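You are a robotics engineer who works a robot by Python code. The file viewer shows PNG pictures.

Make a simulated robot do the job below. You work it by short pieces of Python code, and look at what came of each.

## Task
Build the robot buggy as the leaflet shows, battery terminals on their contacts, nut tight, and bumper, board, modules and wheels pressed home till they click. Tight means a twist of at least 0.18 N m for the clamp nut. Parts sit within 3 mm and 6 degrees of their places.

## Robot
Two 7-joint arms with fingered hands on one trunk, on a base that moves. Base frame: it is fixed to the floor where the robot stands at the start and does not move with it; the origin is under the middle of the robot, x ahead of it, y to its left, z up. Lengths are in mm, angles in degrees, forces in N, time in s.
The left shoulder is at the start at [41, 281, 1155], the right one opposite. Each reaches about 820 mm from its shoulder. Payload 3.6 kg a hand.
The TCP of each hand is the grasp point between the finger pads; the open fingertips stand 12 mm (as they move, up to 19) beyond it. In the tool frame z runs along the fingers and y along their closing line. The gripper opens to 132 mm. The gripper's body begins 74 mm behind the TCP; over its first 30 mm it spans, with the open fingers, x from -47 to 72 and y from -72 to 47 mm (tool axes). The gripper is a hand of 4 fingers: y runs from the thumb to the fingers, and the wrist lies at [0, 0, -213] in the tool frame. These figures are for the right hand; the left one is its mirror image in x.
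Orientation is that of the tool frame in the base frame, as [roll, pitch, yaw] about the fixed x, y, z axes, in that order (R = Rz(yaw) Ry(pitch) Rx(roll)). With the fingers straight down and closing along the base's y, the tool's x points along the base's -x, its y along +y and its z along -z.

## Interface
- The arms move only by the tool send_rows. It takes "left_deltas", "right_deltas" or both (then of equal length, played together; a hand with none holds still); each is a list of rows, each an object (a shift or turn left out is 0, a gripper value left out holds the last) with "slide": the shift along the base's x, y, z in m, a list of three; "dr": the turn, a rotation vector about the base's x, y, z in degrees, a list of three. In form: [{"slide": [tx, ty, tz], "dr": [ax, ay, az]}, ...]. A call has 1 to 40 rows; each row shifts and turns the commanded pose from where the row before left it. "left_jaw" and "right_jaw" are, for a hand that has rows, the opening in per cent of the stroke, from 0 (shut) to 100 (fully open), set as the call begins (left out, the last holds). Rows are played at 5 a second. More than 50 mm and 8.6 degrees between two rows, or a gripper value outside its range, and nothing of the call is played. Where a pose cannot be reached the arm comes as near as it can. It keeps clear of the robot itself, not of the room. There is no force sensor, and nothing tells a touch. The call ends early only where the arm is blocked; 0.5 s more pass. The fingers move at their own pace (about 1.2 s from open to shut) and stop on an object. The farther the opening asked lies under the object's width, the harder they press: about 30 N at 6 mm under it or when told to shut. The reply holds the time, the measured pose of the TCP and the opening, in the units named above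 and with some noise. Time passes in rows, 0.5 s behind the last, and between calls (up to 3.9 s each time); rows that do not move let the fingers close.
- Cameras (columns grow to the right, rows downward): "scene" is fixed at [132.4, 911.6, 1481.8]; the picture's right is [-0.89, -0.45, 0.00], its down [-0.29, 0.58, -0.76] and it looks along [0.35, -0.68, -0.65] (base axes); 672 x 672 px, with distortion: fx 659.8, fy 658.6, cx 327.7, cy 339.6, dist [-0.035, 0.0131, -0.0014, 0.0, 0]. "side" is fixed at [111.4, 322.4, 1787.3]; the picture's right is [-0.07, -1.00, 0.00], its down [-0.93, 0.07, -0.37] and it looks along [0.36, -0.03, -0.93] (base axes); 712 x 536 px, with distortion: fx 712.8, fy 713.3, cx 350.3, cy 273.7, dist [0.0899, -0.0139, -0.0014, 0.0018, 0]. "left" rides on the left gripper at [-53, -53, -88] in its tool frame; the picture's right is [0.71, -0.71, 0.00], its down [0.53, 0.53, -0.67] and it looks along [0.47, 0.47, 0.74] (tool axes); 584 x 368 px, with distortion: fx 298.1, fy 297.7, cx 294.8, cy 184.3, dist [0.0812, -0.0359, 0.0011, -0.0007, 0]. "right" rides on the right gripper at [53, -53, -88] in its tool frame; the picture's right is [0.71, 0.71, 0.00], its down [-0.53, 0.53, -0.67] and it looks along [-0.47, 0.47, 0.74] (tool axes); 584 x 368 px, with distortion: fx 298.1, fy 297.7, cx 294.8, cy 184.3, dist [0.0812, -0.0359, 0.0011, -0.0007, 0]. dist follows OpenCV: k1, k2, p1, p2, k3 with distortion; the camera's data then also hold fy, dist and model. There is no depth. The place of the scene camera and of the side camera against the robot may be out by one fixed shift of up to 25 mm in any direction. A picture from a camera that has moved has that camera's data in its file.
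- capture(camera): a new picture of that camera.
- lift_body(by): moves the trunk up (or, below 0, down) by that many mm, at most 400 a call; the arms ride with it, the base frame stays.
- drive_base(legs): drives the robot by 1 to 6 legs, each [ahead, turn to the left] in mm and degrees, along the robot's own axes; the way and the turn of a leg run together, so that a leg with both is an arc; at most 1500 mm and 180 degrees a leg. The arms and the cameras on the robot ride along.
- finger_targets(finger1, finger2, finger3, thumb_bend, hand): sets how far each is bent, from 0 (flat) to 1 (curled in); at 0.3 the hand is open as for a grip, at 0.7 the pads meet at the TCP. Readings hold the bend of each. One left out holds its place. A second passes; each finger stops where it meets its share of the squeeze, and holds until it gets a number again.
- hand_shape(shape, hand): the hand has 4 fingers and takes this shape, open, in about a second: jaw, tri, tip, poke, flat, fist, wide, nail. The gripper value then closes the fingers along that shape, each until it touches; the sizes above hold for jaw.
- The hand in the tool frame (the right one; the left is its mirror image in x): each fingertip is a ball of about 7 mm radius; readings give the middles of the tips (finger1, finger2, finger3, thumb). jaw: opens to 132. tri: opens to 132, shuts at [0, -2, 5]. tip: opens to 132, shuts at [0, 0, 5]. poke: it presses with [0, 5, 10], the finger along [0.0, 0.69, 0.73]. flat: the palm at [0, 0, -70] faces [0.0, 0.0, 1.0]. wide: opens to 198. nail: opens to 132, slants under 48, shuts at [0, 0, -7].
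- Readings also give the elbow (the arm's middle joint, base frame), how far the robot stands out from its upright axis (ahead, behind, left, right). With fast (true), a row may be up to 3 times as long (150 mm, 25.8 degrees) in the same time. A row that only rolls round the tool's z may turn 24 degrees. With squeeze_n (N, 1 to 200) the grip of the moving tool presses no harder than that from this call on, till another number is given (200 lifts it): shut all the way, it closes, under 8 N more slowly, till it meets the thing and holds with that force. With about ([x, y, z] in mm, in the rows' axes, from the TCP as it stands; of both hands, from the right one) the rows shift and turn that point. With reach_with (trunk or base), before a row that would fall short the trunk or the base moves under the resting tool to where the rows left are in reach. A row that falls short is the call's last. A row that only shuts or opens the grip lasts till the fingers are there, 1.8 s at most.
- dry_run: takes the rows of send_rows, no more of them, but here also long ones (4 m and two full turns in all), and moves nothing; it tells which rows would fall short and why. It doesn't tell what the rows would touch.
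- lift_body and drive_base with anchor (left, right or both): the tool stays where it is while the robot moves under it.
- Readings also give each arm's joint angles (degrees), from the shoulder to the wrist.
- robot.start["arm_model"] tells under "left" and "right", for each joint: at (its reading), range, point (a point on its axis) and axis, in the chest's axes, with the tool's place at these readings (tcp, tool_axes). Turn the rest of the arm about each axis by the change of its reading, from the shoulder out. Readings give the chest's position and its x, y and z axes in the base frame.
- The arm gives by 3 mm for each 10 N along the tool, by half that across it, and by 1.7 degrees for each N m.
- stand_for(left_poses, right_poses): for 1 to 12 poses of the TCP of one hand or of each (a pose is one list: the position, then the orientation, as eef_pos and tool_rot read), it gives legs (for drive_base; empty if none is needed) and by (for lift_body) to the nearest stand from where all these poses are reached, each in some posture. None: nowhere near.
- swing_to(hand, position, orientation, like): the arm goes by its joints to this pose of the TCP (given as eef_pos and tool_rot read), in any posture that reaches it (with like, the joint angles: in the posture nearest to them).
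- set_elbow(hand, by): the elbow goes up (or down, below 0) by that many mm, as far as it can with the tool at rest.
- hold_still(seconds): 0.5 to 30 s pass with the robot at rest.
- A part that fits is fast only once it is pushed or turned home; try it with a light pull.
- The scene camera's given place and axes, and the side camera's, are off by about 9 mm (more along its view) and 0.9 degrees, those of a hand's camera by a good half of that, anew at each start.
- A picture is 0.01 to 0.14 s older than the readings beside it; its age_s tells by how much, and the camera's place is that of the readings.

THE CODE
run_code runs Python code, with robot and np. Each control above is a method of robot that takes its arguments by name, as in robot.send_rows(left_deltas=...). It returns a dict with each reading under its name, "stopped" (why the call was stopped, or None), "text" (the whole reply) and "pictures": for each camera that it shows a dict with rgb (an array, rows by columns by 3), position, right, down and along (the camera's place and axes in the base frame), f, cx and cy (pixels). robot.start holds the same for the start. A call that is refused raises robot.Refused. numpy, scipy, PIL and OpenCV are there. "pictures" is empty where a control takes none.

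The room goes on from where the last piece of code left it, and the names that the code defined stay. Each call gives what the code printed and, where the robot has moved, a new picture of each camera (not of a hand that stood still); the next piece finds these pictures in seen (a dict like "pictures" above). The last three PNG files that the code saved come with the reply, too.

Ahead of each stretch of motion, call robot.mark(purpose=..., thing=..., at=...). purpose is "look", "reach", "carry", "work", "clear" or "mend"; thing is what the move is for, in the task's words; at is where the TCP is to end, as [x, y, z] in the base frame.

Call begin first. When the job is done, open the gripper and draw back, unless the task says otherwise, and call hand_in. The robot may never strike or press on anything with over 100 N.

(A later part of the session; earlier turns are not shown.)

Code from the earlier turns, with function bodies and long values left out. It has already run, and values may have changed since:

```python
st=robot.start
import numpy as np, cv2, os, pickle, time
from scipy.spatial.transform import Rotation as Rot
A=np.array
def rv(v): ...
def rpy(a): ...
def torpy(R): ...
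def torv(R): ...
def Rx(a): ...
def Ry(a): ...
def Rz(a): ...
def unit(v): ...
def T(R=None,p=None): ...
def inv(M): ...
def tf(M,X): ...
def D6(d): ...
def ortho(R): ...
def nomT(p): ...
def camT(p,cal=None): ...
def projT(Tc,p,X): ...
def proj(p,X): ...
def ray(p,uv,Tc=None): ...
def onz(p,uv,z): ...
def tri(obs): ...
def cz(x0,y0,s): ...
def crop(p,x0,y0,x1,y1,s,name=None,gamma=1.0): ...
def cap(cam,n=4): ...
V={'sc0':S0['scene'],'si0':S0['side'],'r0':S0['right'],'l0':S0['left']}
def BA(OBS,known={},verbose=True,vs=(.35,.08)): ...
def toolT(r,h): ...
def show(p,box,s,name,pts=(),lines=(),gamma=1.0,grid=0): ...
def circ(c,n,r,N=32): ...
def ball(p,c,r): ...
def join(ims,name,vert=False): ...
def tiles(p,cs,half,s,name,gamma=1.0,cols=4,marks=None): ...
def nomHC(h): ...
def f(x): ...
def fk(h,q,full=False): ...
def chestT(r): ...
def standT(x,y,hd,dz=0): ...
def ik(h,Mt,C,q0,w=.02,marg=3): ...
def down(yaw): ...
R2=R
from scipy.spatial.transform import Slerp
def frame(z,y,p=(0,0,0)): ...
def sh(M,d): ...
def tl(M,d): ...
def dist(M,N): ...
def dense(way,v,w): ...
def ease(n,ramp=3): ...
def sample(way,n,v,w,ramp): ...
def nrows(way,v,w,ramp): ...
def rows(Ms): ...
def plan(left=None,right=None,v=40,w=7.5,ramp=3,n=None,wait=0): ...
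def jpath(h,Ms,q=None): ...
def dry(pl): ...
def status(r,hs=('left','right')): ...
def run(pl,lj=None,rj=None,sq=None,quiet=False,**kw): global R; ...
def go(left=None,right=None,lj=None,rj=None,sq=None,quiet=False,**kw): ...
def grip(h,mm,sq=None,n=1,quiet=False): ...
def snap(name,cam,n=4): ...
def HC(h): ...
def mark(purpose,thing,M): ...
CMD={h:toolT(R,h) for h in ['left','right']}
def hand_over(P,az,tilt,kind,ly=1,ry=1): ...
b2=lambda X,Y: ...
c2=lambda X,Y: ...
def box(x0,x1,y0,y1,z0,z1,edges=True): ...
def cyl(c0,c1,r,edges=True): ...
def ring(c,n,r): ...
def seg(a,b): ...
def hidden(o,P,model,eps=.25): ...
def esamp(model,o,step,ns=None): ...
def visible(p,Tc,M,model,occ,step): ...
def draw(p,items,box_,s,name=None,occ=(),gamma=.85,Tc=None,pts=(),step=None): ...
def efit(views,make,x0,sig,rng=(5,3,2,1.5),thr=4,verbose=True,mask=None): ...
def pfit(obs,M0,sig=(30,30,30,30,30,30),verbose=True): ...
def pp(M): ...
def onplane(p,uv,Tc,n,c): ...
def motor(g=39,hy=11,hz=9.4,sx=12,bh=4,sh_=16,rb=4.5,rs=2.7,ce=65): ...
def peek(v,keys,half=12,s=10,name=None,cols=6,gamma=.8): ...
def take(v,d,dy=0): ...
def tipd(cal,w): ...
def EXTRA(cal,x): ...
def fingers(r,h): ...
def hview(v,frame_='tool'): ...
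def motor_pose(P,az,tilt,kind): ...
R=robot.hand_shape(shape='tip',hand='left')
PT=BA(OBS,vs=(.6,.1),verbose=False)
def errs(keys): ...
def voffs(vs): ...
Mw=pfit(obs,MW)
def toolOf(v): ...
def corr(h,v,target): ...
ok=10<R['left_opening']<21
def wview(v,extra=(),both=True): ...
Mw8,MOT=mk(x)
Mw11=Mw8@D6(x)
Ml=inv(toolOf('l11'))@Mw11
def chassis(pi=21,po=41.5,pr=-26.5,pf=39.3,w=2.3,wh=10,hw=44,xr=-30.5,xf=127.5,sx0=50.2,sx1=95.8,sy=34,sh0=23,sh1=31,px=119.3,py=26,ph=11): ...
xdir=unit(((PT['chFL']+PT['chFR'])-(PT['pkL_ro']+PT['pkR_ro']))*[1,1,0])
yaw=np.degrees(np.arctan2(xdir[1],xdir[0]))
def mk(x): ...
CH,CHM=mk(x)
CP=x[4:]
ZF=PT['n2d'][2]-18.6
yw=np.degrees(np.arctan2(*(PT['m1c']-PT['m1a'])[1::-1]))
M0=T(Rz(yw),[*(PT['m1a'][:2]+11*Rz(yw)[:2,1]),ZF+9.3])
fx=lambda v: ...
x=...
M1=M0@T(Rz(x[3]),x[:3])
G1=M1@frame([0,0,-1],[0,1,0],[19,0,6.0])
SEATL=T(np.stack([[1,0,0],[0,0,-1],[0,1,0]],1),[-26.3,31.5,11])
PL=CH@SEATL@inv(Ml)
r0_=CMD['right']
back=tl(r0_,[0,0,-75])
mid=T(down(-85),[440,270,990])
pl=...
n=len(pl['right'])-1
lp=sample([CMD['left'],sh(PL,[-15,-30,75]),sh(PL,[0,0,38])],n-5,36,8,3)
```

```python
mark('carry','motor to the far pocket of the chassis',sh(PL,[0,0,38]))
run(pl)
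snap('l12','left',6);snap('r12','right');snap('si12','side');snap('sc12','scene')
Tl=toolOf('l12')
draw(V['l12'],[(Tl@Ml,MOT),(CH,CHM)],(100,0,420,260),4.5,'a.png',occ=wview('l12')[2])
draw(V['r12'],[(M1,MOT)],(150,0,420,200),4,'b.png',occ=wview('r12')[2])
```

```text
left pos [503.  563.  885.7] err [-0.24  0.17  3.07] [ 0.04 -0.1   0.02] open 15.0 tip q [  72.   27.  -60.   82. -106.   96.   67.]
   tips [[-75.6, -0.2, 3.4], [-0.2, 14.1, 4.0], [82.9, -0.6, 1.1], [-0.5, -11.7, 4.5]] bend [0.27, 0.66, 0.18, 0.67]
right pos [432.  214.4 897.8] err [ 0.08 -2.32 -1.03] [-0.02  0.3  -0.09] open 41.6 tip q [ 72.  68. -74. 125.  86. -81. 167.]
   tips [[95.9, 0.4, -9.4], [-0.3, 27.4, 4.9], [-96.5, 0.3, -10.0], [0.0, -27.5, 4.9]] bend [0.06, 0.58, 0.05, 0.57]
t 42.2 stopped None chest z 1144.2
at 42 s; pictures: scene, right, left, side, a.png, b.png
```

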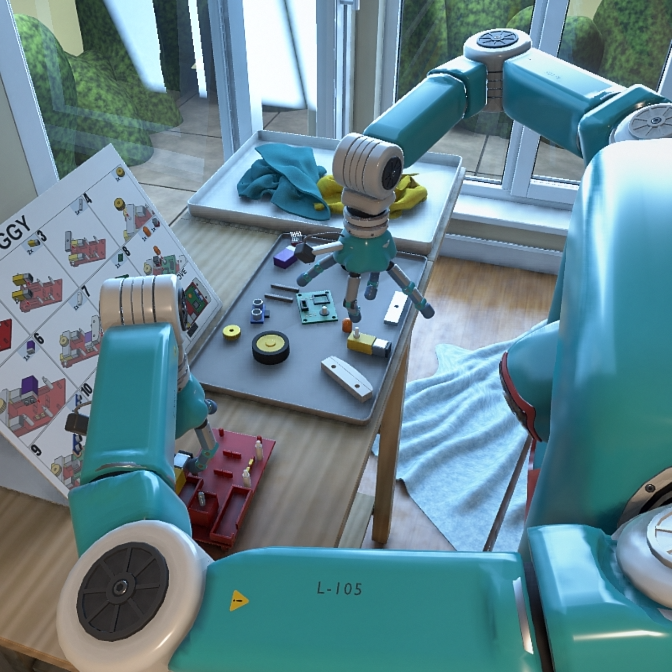

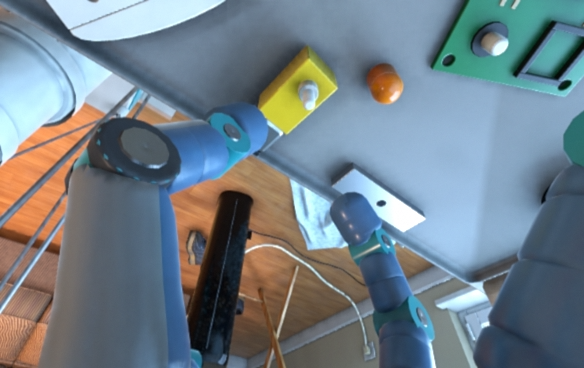

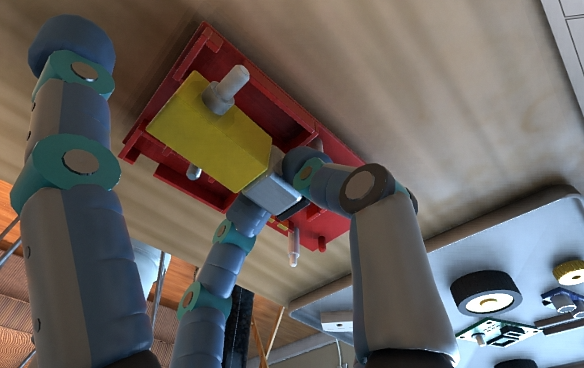

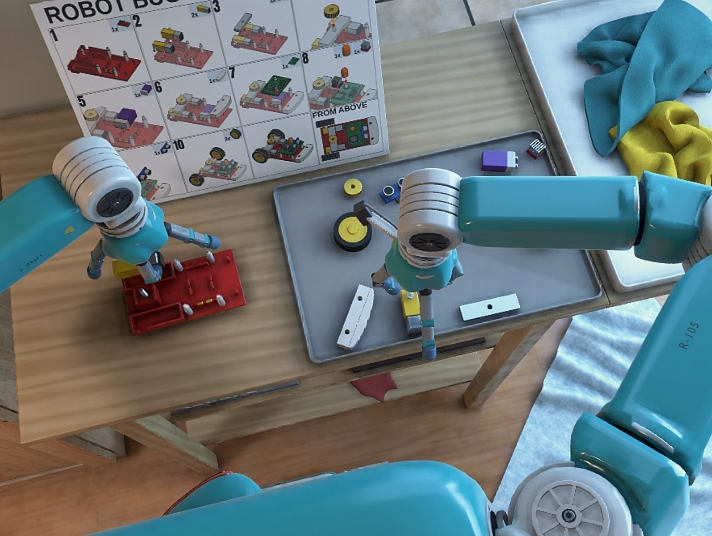

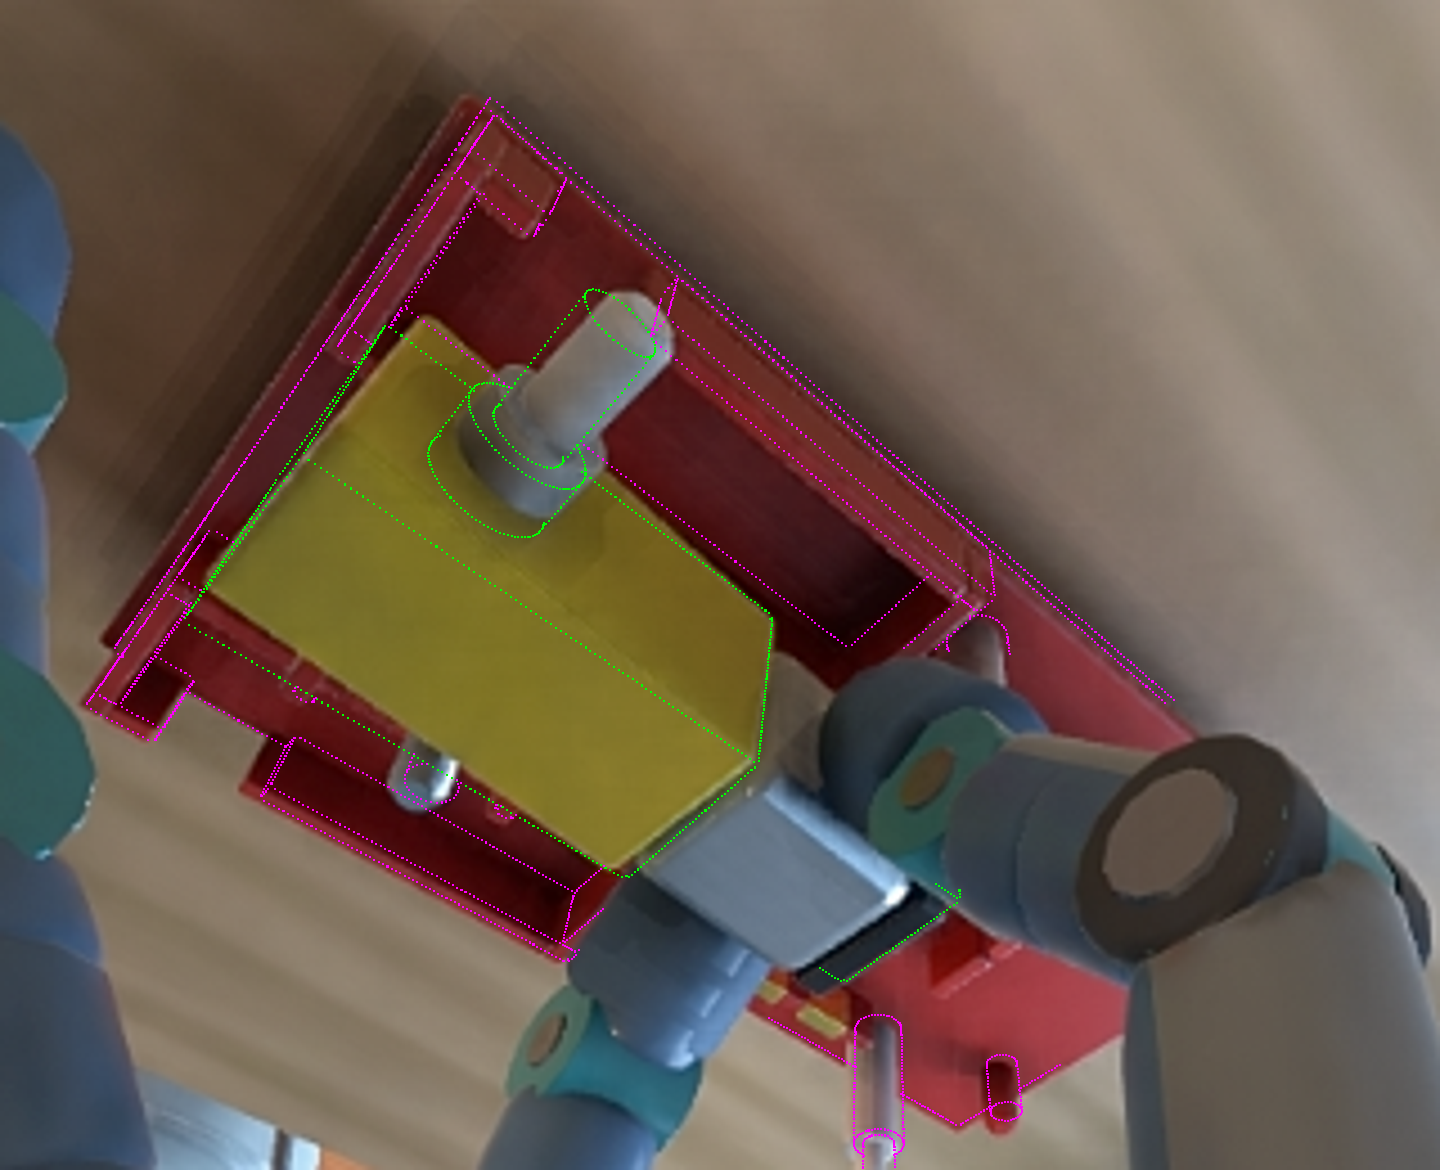

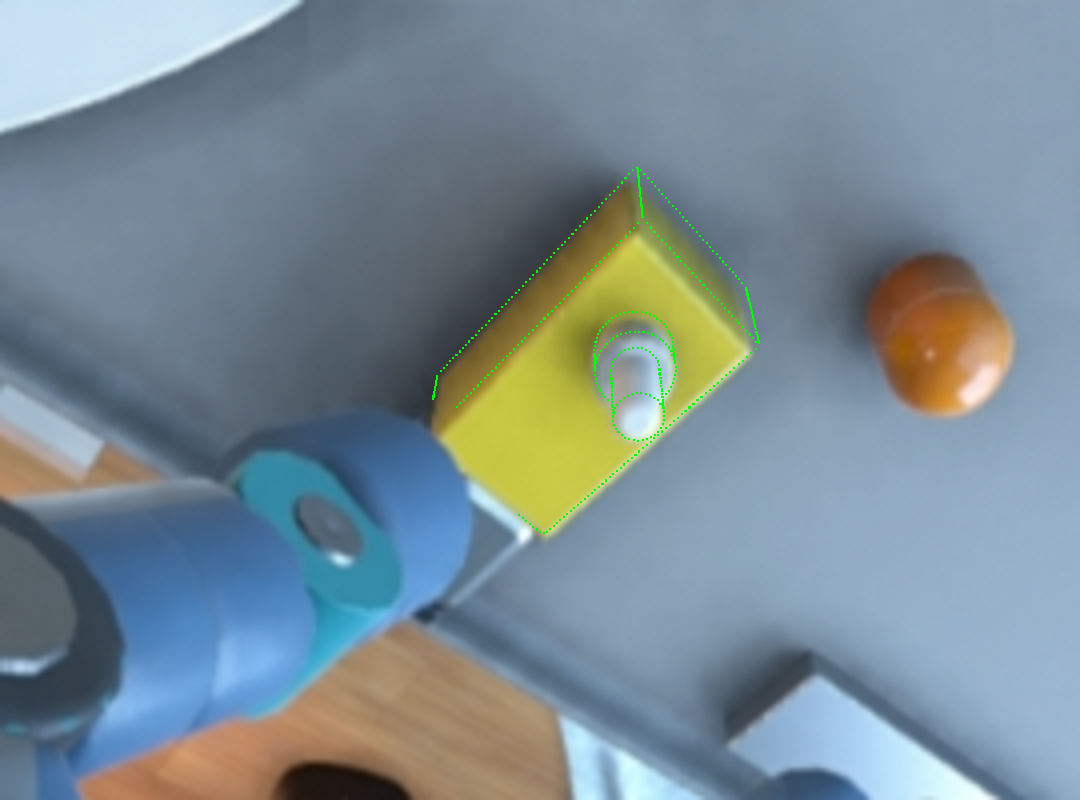

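```python
a=cz(100,0,4.5); p=V['l12']; Tc=HC('left')
pts=[([0,10.9,9.2],(424,313)),([0,-10.9,-9.2],(202,584)),([39.7,10.9,9.2],(773,618)),([39.7,-10.9,9.2],(757,762)),([39.7,-10.9,-9.2],(620,872)),([64.9,-9,-8],(815,992))]
Ml2=pfit([(p,Tc,X,a(*uv)) for X,uv in pts],Ml,[2,2,2,5,5,5])
def mk(x): return (Ml2@T(None,[52,0,0])@D6(x)@T(None,[-52,0,0]),MOT)
x=efit([hview('l12')],mk,np.zeros(6),[2,2,2,4,4,4],rng=(3,2,1.5,1.2))
Ml2=mk(x)[0]; print('motor in left',pp(Ml2),' left in motor',pp(inv(Ml2)))
Tl=toolOf('l12')
def fitCH(vs,CH0,model,occ=(),rng=(4,3,2,1.5),sig=(3,3,3,.15,.15,1)):
    x=efit([wview(v,occ) for v in vs],lambda x:(CH0@D6(x),model),np.zeros(6),sig,rng=rng); return CH0@D6(x)
CHl=fitCH(['l12'],CH,CHM,[(Tl@Ml2,MOT)])
print('motor in chassis',pp(inv(CHl)@Tl@Ml2))
draw(p,[(Tl@Ml2,MOT),(CHl,CHM)],(100,0,420,260),4.5,'a.png',occ=wview('l12')[2])
join([draw(V['si12'],[(Tl@Ml2,MOT)],(95,235,185,315),8),draw(V['sc12'],[(Tl@Ml2,MOT)],(155,425,235,505),8)],'b.png')
```

```text
pfit [ 0.65  2.88  1.55 -1.34  4.57 -1.3 ] res px [-0.31 -0.42  0.19 -0.05 -0.05  1.33  0.34  0.25 -1.05 -0.21  0.91 -0.79]
fit [-0.2  -1.04  0.99  0.61 -1.56 -2.35] | n [(417, 475)] med px [0.2]
motor in left [-51.7    2.12  12.04  89.95   3.54   1.54]  left in motor [ 52.27  -8.83   3.5  -89.95  -1.54   3.54]
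fit [-0.7  -0.42  0.75  0.51 -0.55  0.02] | n [(1227, 1406)] med px [0.36]
motor in chassis [-25.89  33.43  46.74 -91.16  -3.12  -2.92]
at 42 s; pictures: a.png, b.png
```

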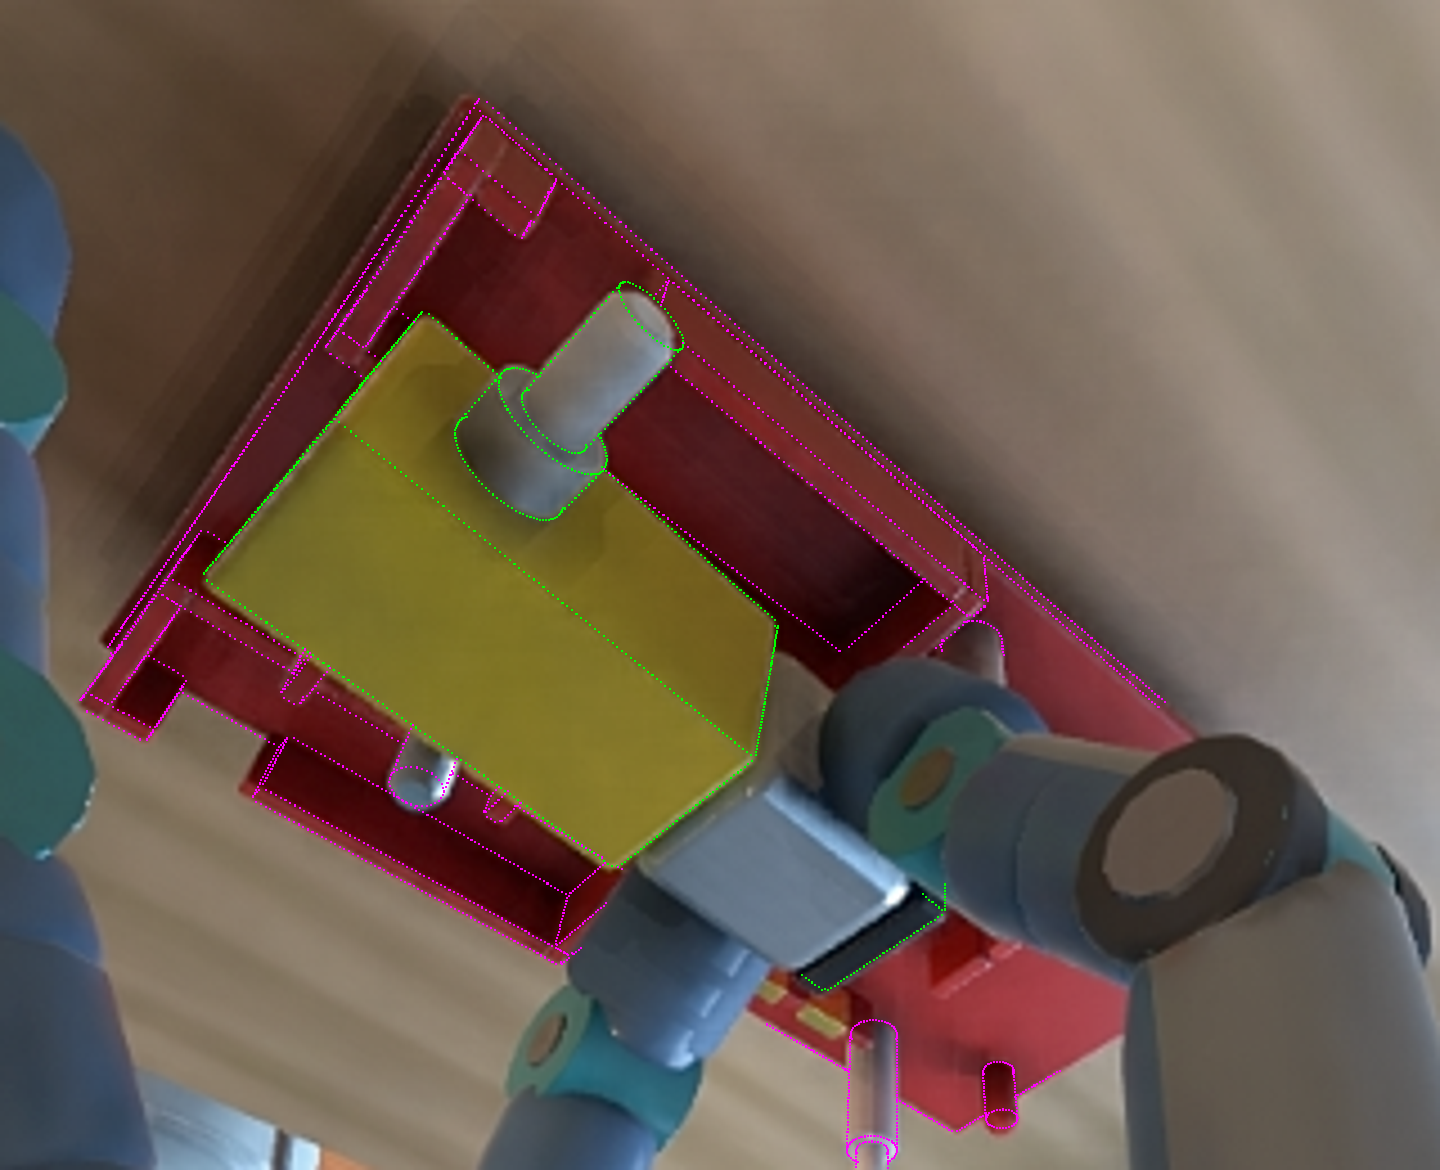

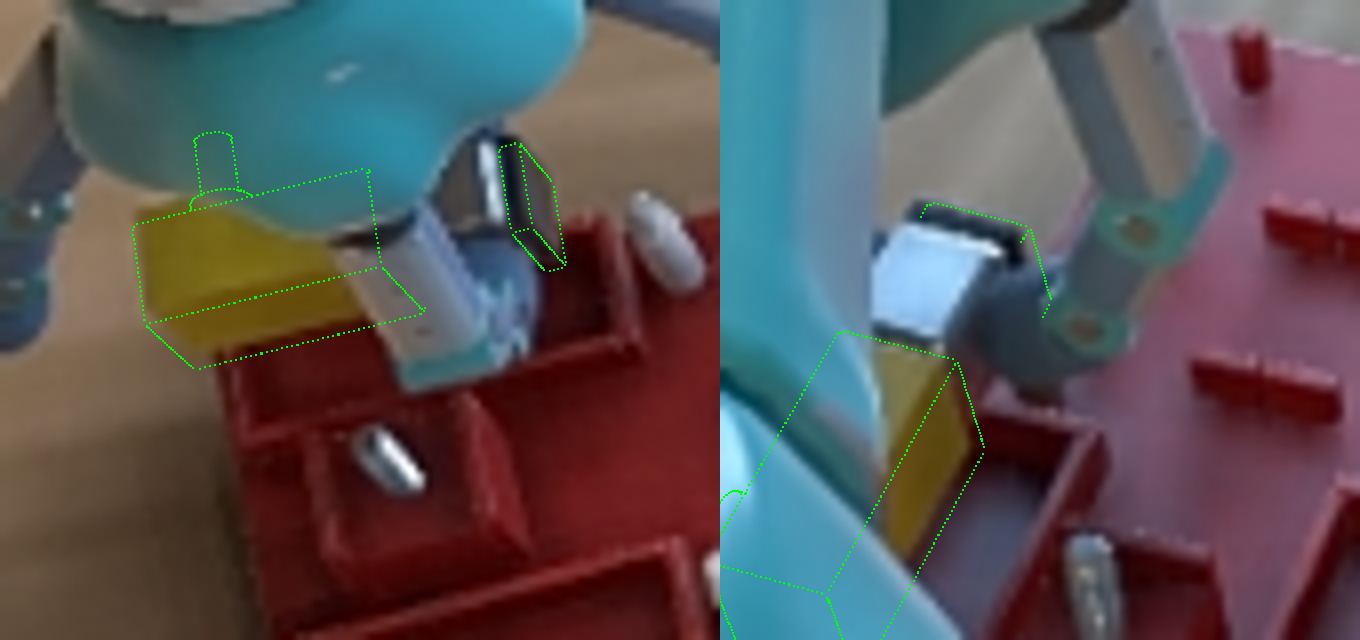

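```python
lib6=r'''
def body(r,h):
    Mt,pts=fk(h,r[h+'_joint angles'],True); C=chestT(r); pts=tf(C,pts); Tt=toolT(r,h); w=tf(Tt,[0,0,-213]); el=A(r[h+'_elbow']); sx=1 if h=='right' else -1
    arm=[cyl(w-45*unit(el-w),el+50*unit(el-w),58),cyl(el+50*unit(el-pts[1]),pts[1],60)]
    hand=[cyl([0,0,-74],[0,0,-125],50),cyl([0,0,-120],[0,0,-260],45),cyl([66*sx,-66,-102],[50*sx,-50,-84],19),cyl([25*sx,-25,-135],[60*sx,-60,-100],9)]
    return arm,hand
def wview(v,extra=(),both=True,Tc=None):
    p=V[v]; r=p['R']; occ=list(extra); Tc=camT(p) if Tc is None else Tc
    for h in ('left','right'):
        if h==p['cam']: occ.append((Tc@inv(HC(h)),fingers(r,h)))
        elif both:
            arm,hand=body(r,h); occ+=[(toolT(r,h),fingers(r,h)+hand),(np.eye(4),arm)]
    return (p,Tc,occ)
def reg(v,ref,model,occ=(),rng=(4,2.5,1.5,1.2),verbose=True):
    """pose of the view's camera, registered on a known thing"""
    p=V[v]; hand=p['cam'] in('left','right'); Tc=camT(p); c=Tc[:3,3]
    piv=tf(Tc@inv(HC(p['cam'])),[0,0,0]) if hand else ref[:3,3]
    Dm=lambda x:T(None,piv)@D6(x)@T(None,-piv)
    x=efit([wview(v,occ)],lambda x:(Dm(x)@ref,model),np.zeros(6),[.8,.8,.8,.06,.06,.06] if hand else [.4,.4,.4,.01,.01,.01],rng=rng if hand else (1.5,1.2),verbose=verbose)
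    return inv(Dm(x))@Tc
def pivot(c,x): return T(None,c)@D6(x)@T(None,-A(c,float))
def locate(vs,M0,model,c=(0,0,0),sig=(3,3,3,4,4,4),ref=None,rng=(4,2.5,1.5,1.2),occ=(),verbose=True):
    """pose of a part from several views; with ref=(pose,model) each view is first registered on it"""
    TC={}
    for v in vs: TC[v]=reg(v,ref[0],ref[1],[(M0,model)]+list(occ),verbose=verbose) if ref is not None else camT(V[v])
    oc=list(occ)+([ref] if ref is not None else [])
    x=efit([wview(v,oc,Tc=TC[v]) for v in vs],lambda x:(M0@pivot(c,x),model),np.zeros(6),sig,rng=rng,verbose=verbose)
    return M0@pivot(c,x),TC
def around(p,X,half,Tc=None):
    u,v=projT(camT(p) if Tc is None else Tc,p,X)[0]; return (int(u)-half,int(v)-half,int(u)+half,int(v)+half)
def views(vs,items,X,mm,TC={},px=620,name='a.png',gamma=.8):
    ims=[]
    for v in vs:
        p=V[v]; Tc=TC.get(v,camT(p)); half=int(mm*p['f']/np.linalg.norm(Tc[:3,3]-X))
        ims.append(draw(p,items,around(p,X,half,Tc),px/2/half,occ=wview(v,Tc=Tc)[2],Tc=Tc,gamma=gamma))
    join(ims,name)
def look(tag,cams=('left','right','side','scene'),n=4):
    for c in cams: snap({'left':'l','right':'r','side':'si','scene':'sc'}[c]+str(tag),c,n)
'''
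open('/workdir/lib.py','a').write(lib6); exec(lib6)
Mw,TC=locate(['l12','si12','sc12'],Tl@Ml2@T(None,[-.5,-2,1.5]),MOT,(40,0,0),ref=(CH,CHM))
print('motor in chassis',pp(inv(CH)@Mw))
def mk(x): return (Mw@pivot([40,0,0],x[:6]),motor(x[6],x[7],x[8],x[10],5.7,17.3,x[11],3,x[9]))
ws=[wview(v,[(CH,CHM)],Tc=TC[v]) for v in ['l12','si12','si12','si12','sc12','sc12','sc12']]
x=efit(ws,mk,[0,0,0,0,0,0,39.7,10.9,9.1,64.8,11.7,5],[2,2,2,2,2,2,.5,.3,.3,.7,.5,.3],rng=(2,1.5,1.2))
Mw,MOT2=mk(x); print('motor in chassis',pp(inv(CH)@Mw)); Tl=TC['l12']@inv(HC('left')); print('left in motor',pp(inv(Mw)@Tl))
views(['l12','si12','sc12'],[(Mw,MOT2),(CH,CHM)],tf(Mw,[30,8,0]),50,TC)
```

```text
fit [-0.93  0.81  0.96 -0.22 -0.29 -0.04] | n [(1181, 1392)] med px [0.38]
fit [-0.06 -0.02 -0.08  0.    0.   -0.  ] | n [(866, 921)] med px [0.27]
fit [ 0.2   0.02  0.07  0.    0.   -0.  ] | n [(292, 303)] med px [0.27]
fit [ 0.53  1.32 -0.04 -0.5   1.19  1.82] | n [(400, 486), (40, 41), (0, 0)] med px [0.2, 0.36, None]
motor in chassis [-27.01  34.9   49.45 -91.07  -1.84  -4.15]
fit [ 0.84 -0.43  0.3  -0.29 -0.95 -1.39 38.86 10.99  9.19 63.49 11.21  4.98] | n [(456, 478), (37, 41), (37, 41), (37, 41), (0, 0), (0, 0), (0, 0)] med px [0.1, 0.14, 0.14, 0.14, None, None, None]
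motor in chassis [-26.17  34.46  48.94 -91.4   -3.22  -3.17]
left in motor [ 52.2   -6.87   2.51 -89.42  -1.87   3.35]
at 42 s; pictures: a.png
```

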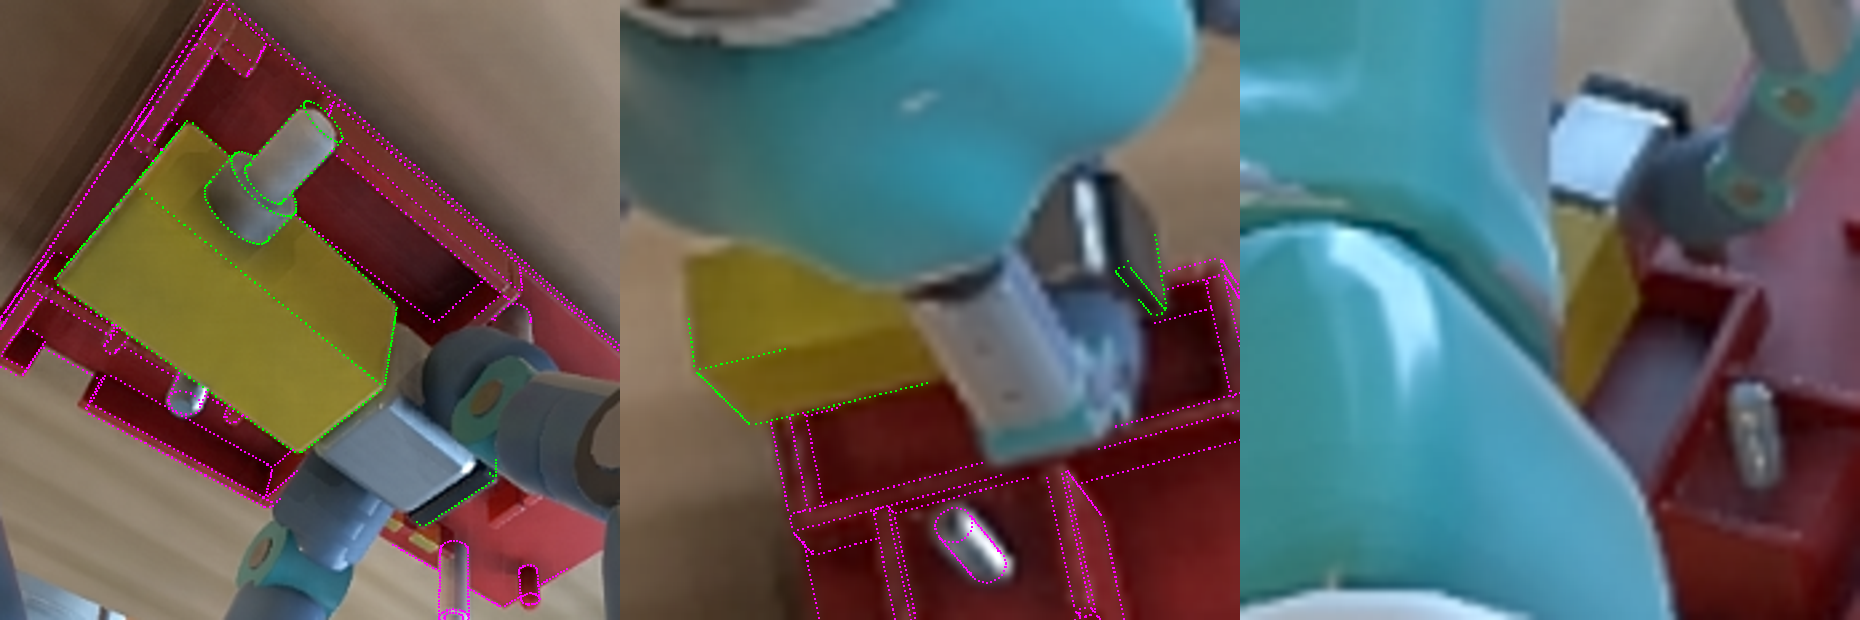

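```python
MOT=motor(39,11,9.2,11.3,5.7,17.3,5,3,63.8)
src=open('/workdir/lib.py').read().replace("el+50*unit(el-w),58)","el+50*unit(el-w),44)").replace("pts[1],60)","pts[1],52)"); open('/workdir/lib.py','w').write(src); exec(src)
SEATL=T(np.stack([[1,0,0],[0,0,-1],[0,1,0]],1),[-25.9,31.5,11])
def toward(h,v,Mnow,Mwant):
    """commanded pose that takes the held part from Mnow (seen in view v) to Mwant"""
    return Mwant@inv(Mnow)@V[v]['cmd'][h]
PL=toward('left','l12',Mw,CH@SEATL)
mark('carry','motor into the far pocket',PL)
Ml=inv(Tl)@Mw
go(left=sh(PL,[0,0,30]),lj=9,v=6,wait=2)
look(13,('left','side','scene'))
Mw,TC=locate(['l13','si13','sc13'],toolOf('l13')@Ml,MOT,(40,0,0),ref=(CH,CHM))
print('motor in chassis',pp(inv(CH)@Mw)); Tl=TC['l13']@inv(HC('left')); print('left in motor',pp(inv(Mw)@Tl)); print('tips',tf(inv(CH)@Tl,R['left_fingertips']))
views(['l13','si13','sc13'],[(Mw,MOT),(CH,CHM)],tf(Mw,[30,8,0]),50,TC)
```

```text
left pos [504.5 561.7 872.7] err [ 1.34 -0.48  0.9 ] [ 0.38 -0.11 -0.14] open 15.0 tip q [  72.   25.  -63.   81. -109.   97.   71.]
   tips [[-75.6, -0.2, 3.4], [-0.2, 14.1, 4.0], [82.9, -0.6, 1.1], [-0.5, -11.7, 4.5]] bend [0.27, 0.66, 0.18, 0.67]
t 43.2 stopped None chest z 1144.2
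fit [-1.28 -0.26  1.31 -0.26 -0.19 -0.01] | n [(1110, 1317)] med px [0.32]
fit [-0.08  0.   -0.1  -0.    0.   -0.  ] | n [(825, 877)] med px [0.26]
fit [ 0.28  0.01  0.12  0.    0.   -0.  ] | n [(375, 395)] med px [0.25]
fit [-0.03  1.6   1.08  0.09 -0.11  0.24] | n [(456, 479), (41, 41), (0, 0)] med px [0.15, 0.28, None]
motor in chassis [-25.7   31.14  40.41 -89.67   0.25  -0.06]
left in motor [ 52.2   -7.2    2.71 -89.63  -1.75   3.41]
tips [[-49.1   31.73  48.81]
 [ 26.49  19.7   43.22]
 [109.14  36.84  41.04]
 [ 25.41  45.49  43.1 ]]
at 43 s; pictures: scene, left, side, a.png
```

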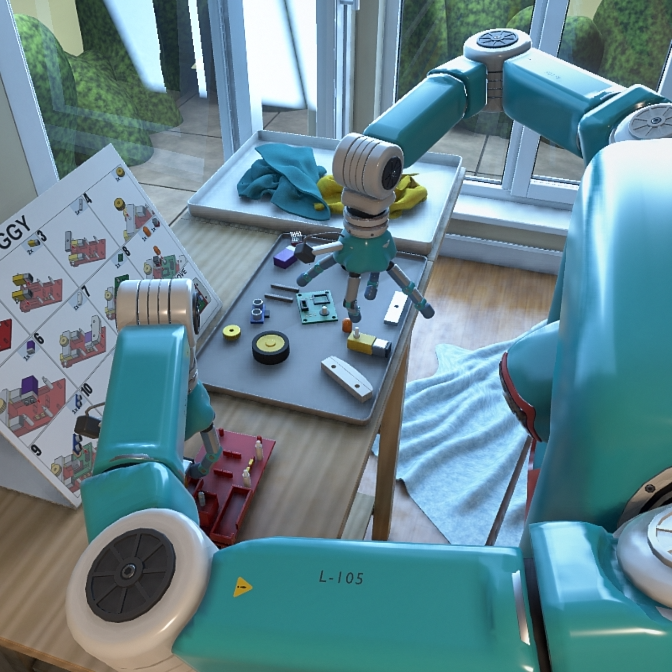

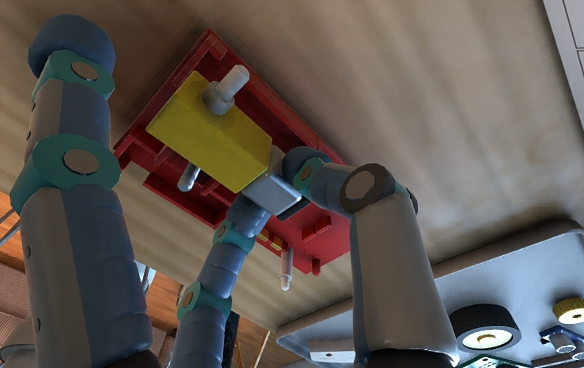

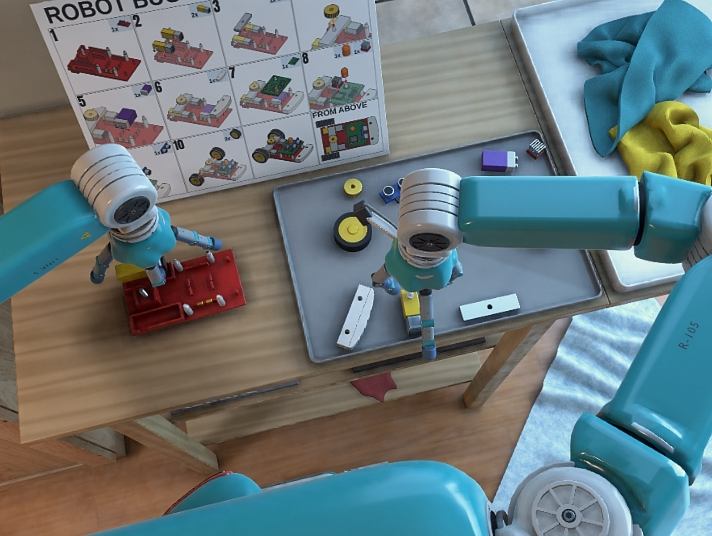

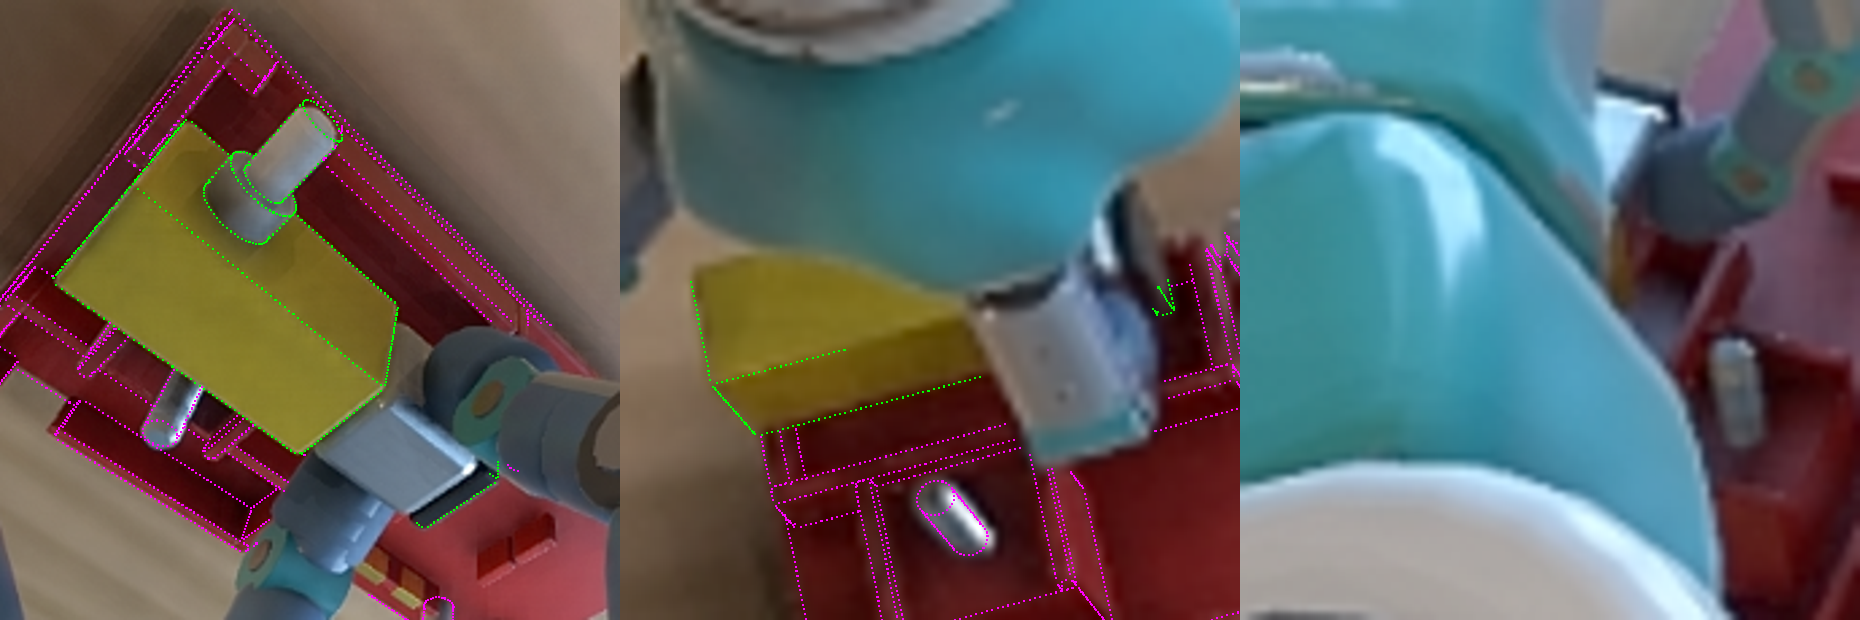

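```python
Ml=inv(Tl)@Mw
PL=toward('left','l13',Mw,CH@sh(SEATL,[0.1,0,0]))
go(left=sh(PL,[0,0,6]),v=6,wait=1)
look(14,('left','side','scene'))
Mw,TC=locate(['l14','si14'],toolOf('l14')@Ml,MOT,(40,0,0),ref=(CH,CHM))
print('motor in chassis',pp(inv(CH)@Mw)); Tl=TC['l14']@inv(HC('left')); print('left in motor',pp(inv(Mw)@Tl)); print('tips',tf(inv(CH)@Tl,R['left_fingertips']))
views(['l14','si14','sc14'],[(Mw,MOT),(CH,CHM)],tf(Mw,[30,8,0]),50,TC)
```

```text
left pos [503.5 563.2 850.1] err [-0.08  0.8   1.5 ] [-0.23  0.01 -0.07] open 15.1 tip q [  70.   25.  -64.   79. -110.   94.   70.]
   tips [[-75.6, -0.2, 3.4], [-0.2, 14.1, 4.0], [84.7, -1.0, 0.0], [-0.5, -11.7, 4.5]] bend [0.27, 0.66, 0.17, 0.67]
t 45.6 stopped None chest z 1144.2
fit [-0.66  0.13  0.65 -0.15  0.14 -0.29] | n [(1095, 1441)] med px [0.4]
fit [-0.    0.98  0.45  0.    0.   -0.01] | n [(732, 780)] med px [0.36]
fit [ 0.25  0.63  0.61 -0.71 -0.32  0.11] | n [(414, 440), (25, 25)] med px [0.14, 0.34]
motor in chassis [-25.59  30.72  16.54 -90.64  -0.63   0.35]
left in motor [ 52.2   -7.23   2.56 -88.75  -1.77   3.38]
tips [[-49.12  31.17  24.57]
 [ 26.62  19.63  20.16]
 [111.02  37.76  20.24]
 [ 25.37  45.4   19.98]]
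at 46 s; pictures: scene, left, side, a.png
```

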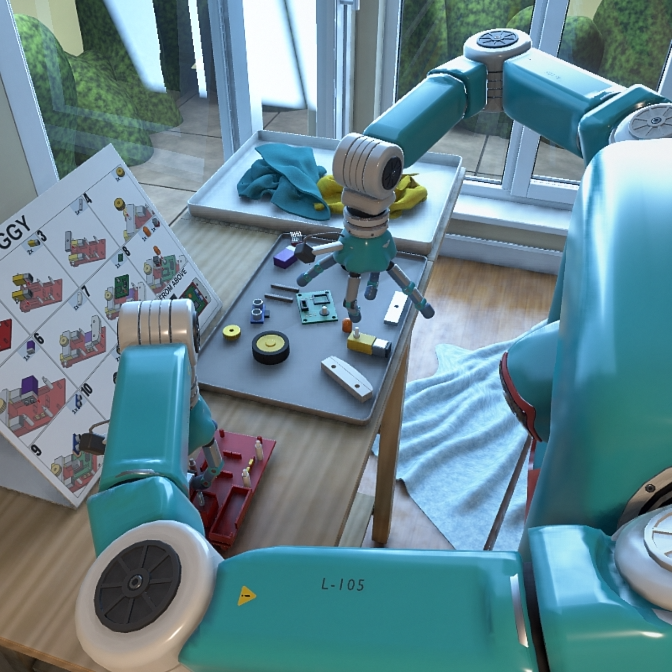

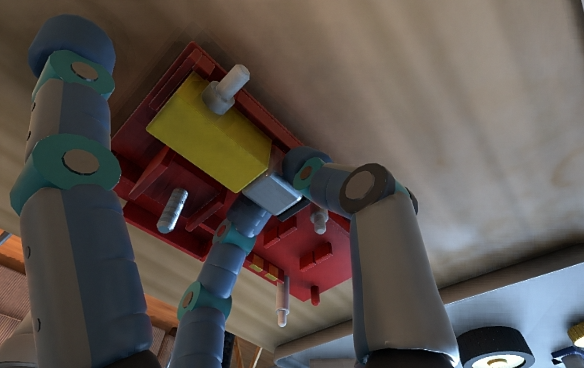

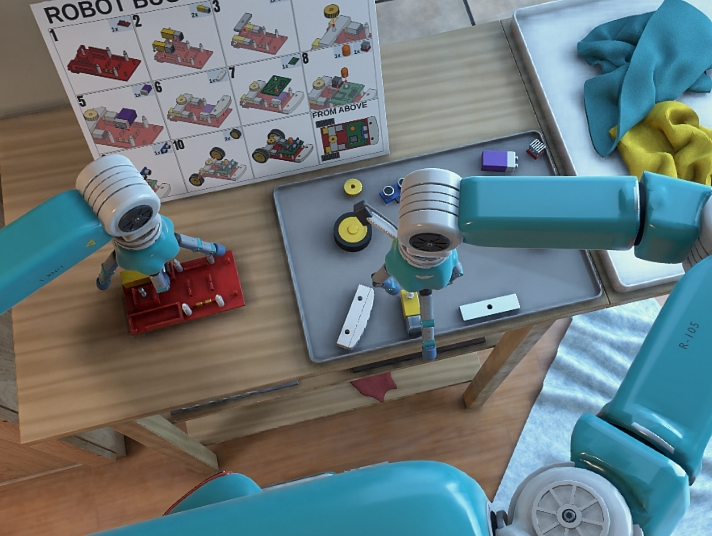

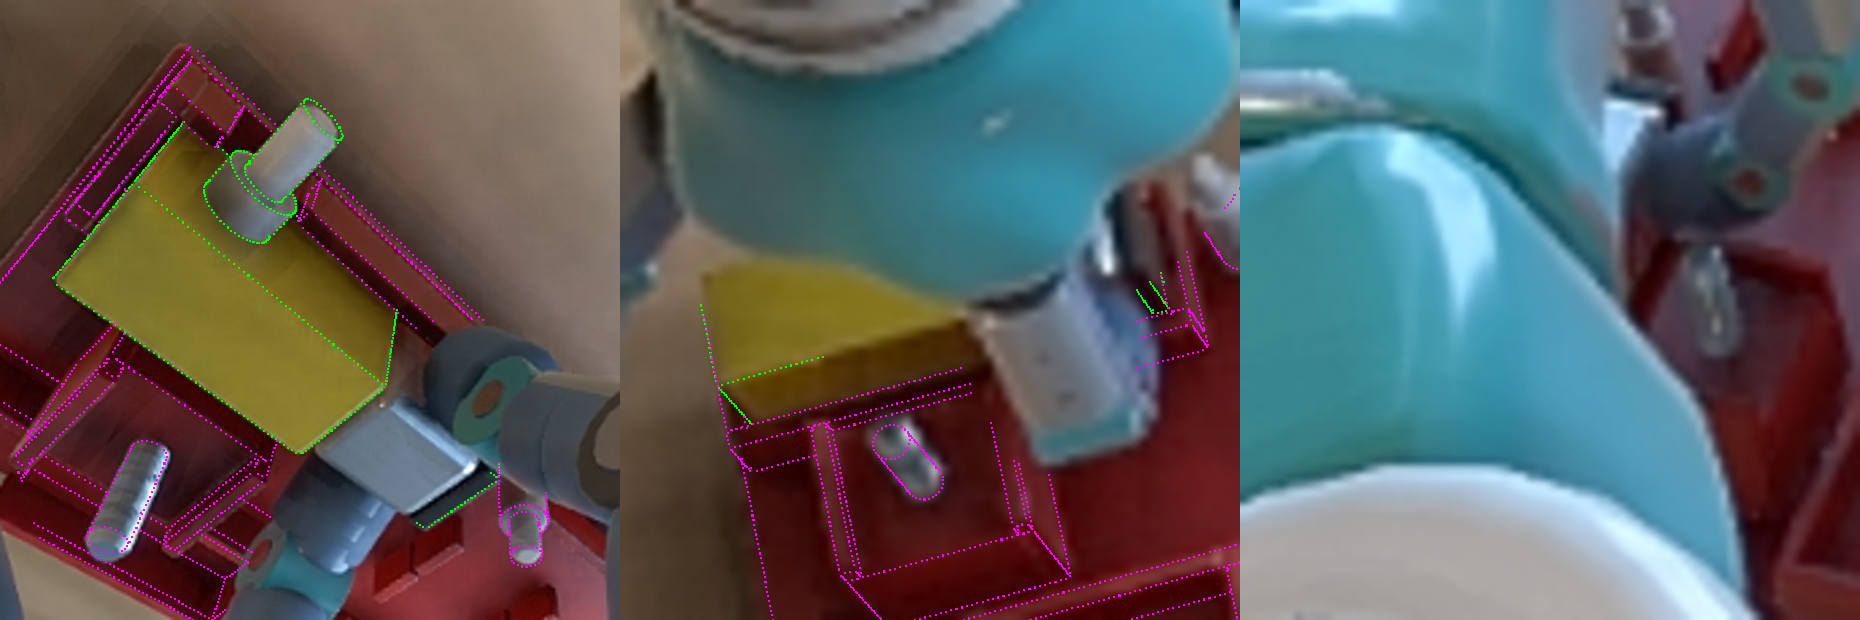

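```python
mark('clear','motor',sh(CMD['left'],[0,0,45]))
grip('left',30,quiet=True)
# second motor, from the right camera
x=efit([wview('r12'),fx('sc4'),fx('si4')],lambda x:(M1@T(Rz(x[3]),x[:3]),MOT),np.zeros(4),[3,3,.5,3],rng=(4,3,2,1.5))
M1=M1@T(Rz(x[3]),x[:3]); print(pp(M1))
G1=corr('right','r12',M1@frame([0,0,-1],[0,1,0],[19,0,5.5]))
pl=plan(left=sh(CMD['left'],[0,0,45]),right=G1,v=16)
print(dry(pl))
mark('reach','second motor',G1)
run(pl,rj=36)
look(15)
print(pp(toolOf('r15')))
views(['l15','si15'],[(CH@SEATL,MOT),(CH,CHM)],tf(CH,[5,25,10]),60)
draw(V['r15'],[(M1,MOT)],(170,70,400,300),3.5,'b.png',occ=wview('r15')[2])
```

```text
fit [ 1.36  0.56 -0.35  0.31] | n [(276, 292), (136, 137), (146, 152)] med px [0.23, 0.51, 0.55]
[ 449.57  217.08  822.48    0.      0.   -176.71]
every row is in reach
left fingertips at the last pose, as now bent (base frame): [[481.0, 655.0, 909.0], [482.0, 557.0, 890.0], [526.0, 469.0, 899.0], [525.0, 568.0, 890.0]]
right fingertips at the last pose, as now bent (base frame): [[527.0, 224.0, 838.0], [433.0, 191.0, 824.0], [336.0, 212.0, 838.0], [430.0, 245.0, 824.0]]
left pos [504.2 561.3 895.7] err [ 0.62 -1.1   2.1 ] [ 0.01 -0.14 -0.08] open 30.4 tip q [  74.   26.  -61.   82. -107.   98.   71.]
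   tips [[-95.4, 0.5, -8.0], [-0.3, 21.6, 5.1], [95.9, 0.5, -8.2], [0.1, -21.3, 5.2]] bend [0.06, 0.61, 0.05, 0.61]
right pos [430.9 216.8 828.5] err [ 0.05 -1.19 -1.52] [ 0.03  0.27 -0.04] open 38.1 tip q [ 65.  64. -78. 121.  76. -76. 167.]
   tips [[93.9, -0.1, -8.0], [0.6, 26.3, 5.2], [-94.9, 0.7, -8.0], [0.4, -25.2, 4.8]] bend [0.06, 0.59, 0.06, 0.58]
t 49.0 stopped None chest z 1144.2
[ 432.6   217.61  828.82 -179.92   -0.01    3.36]
at 49 s; pictures: scene, right, left, side, a.png, b.png
```

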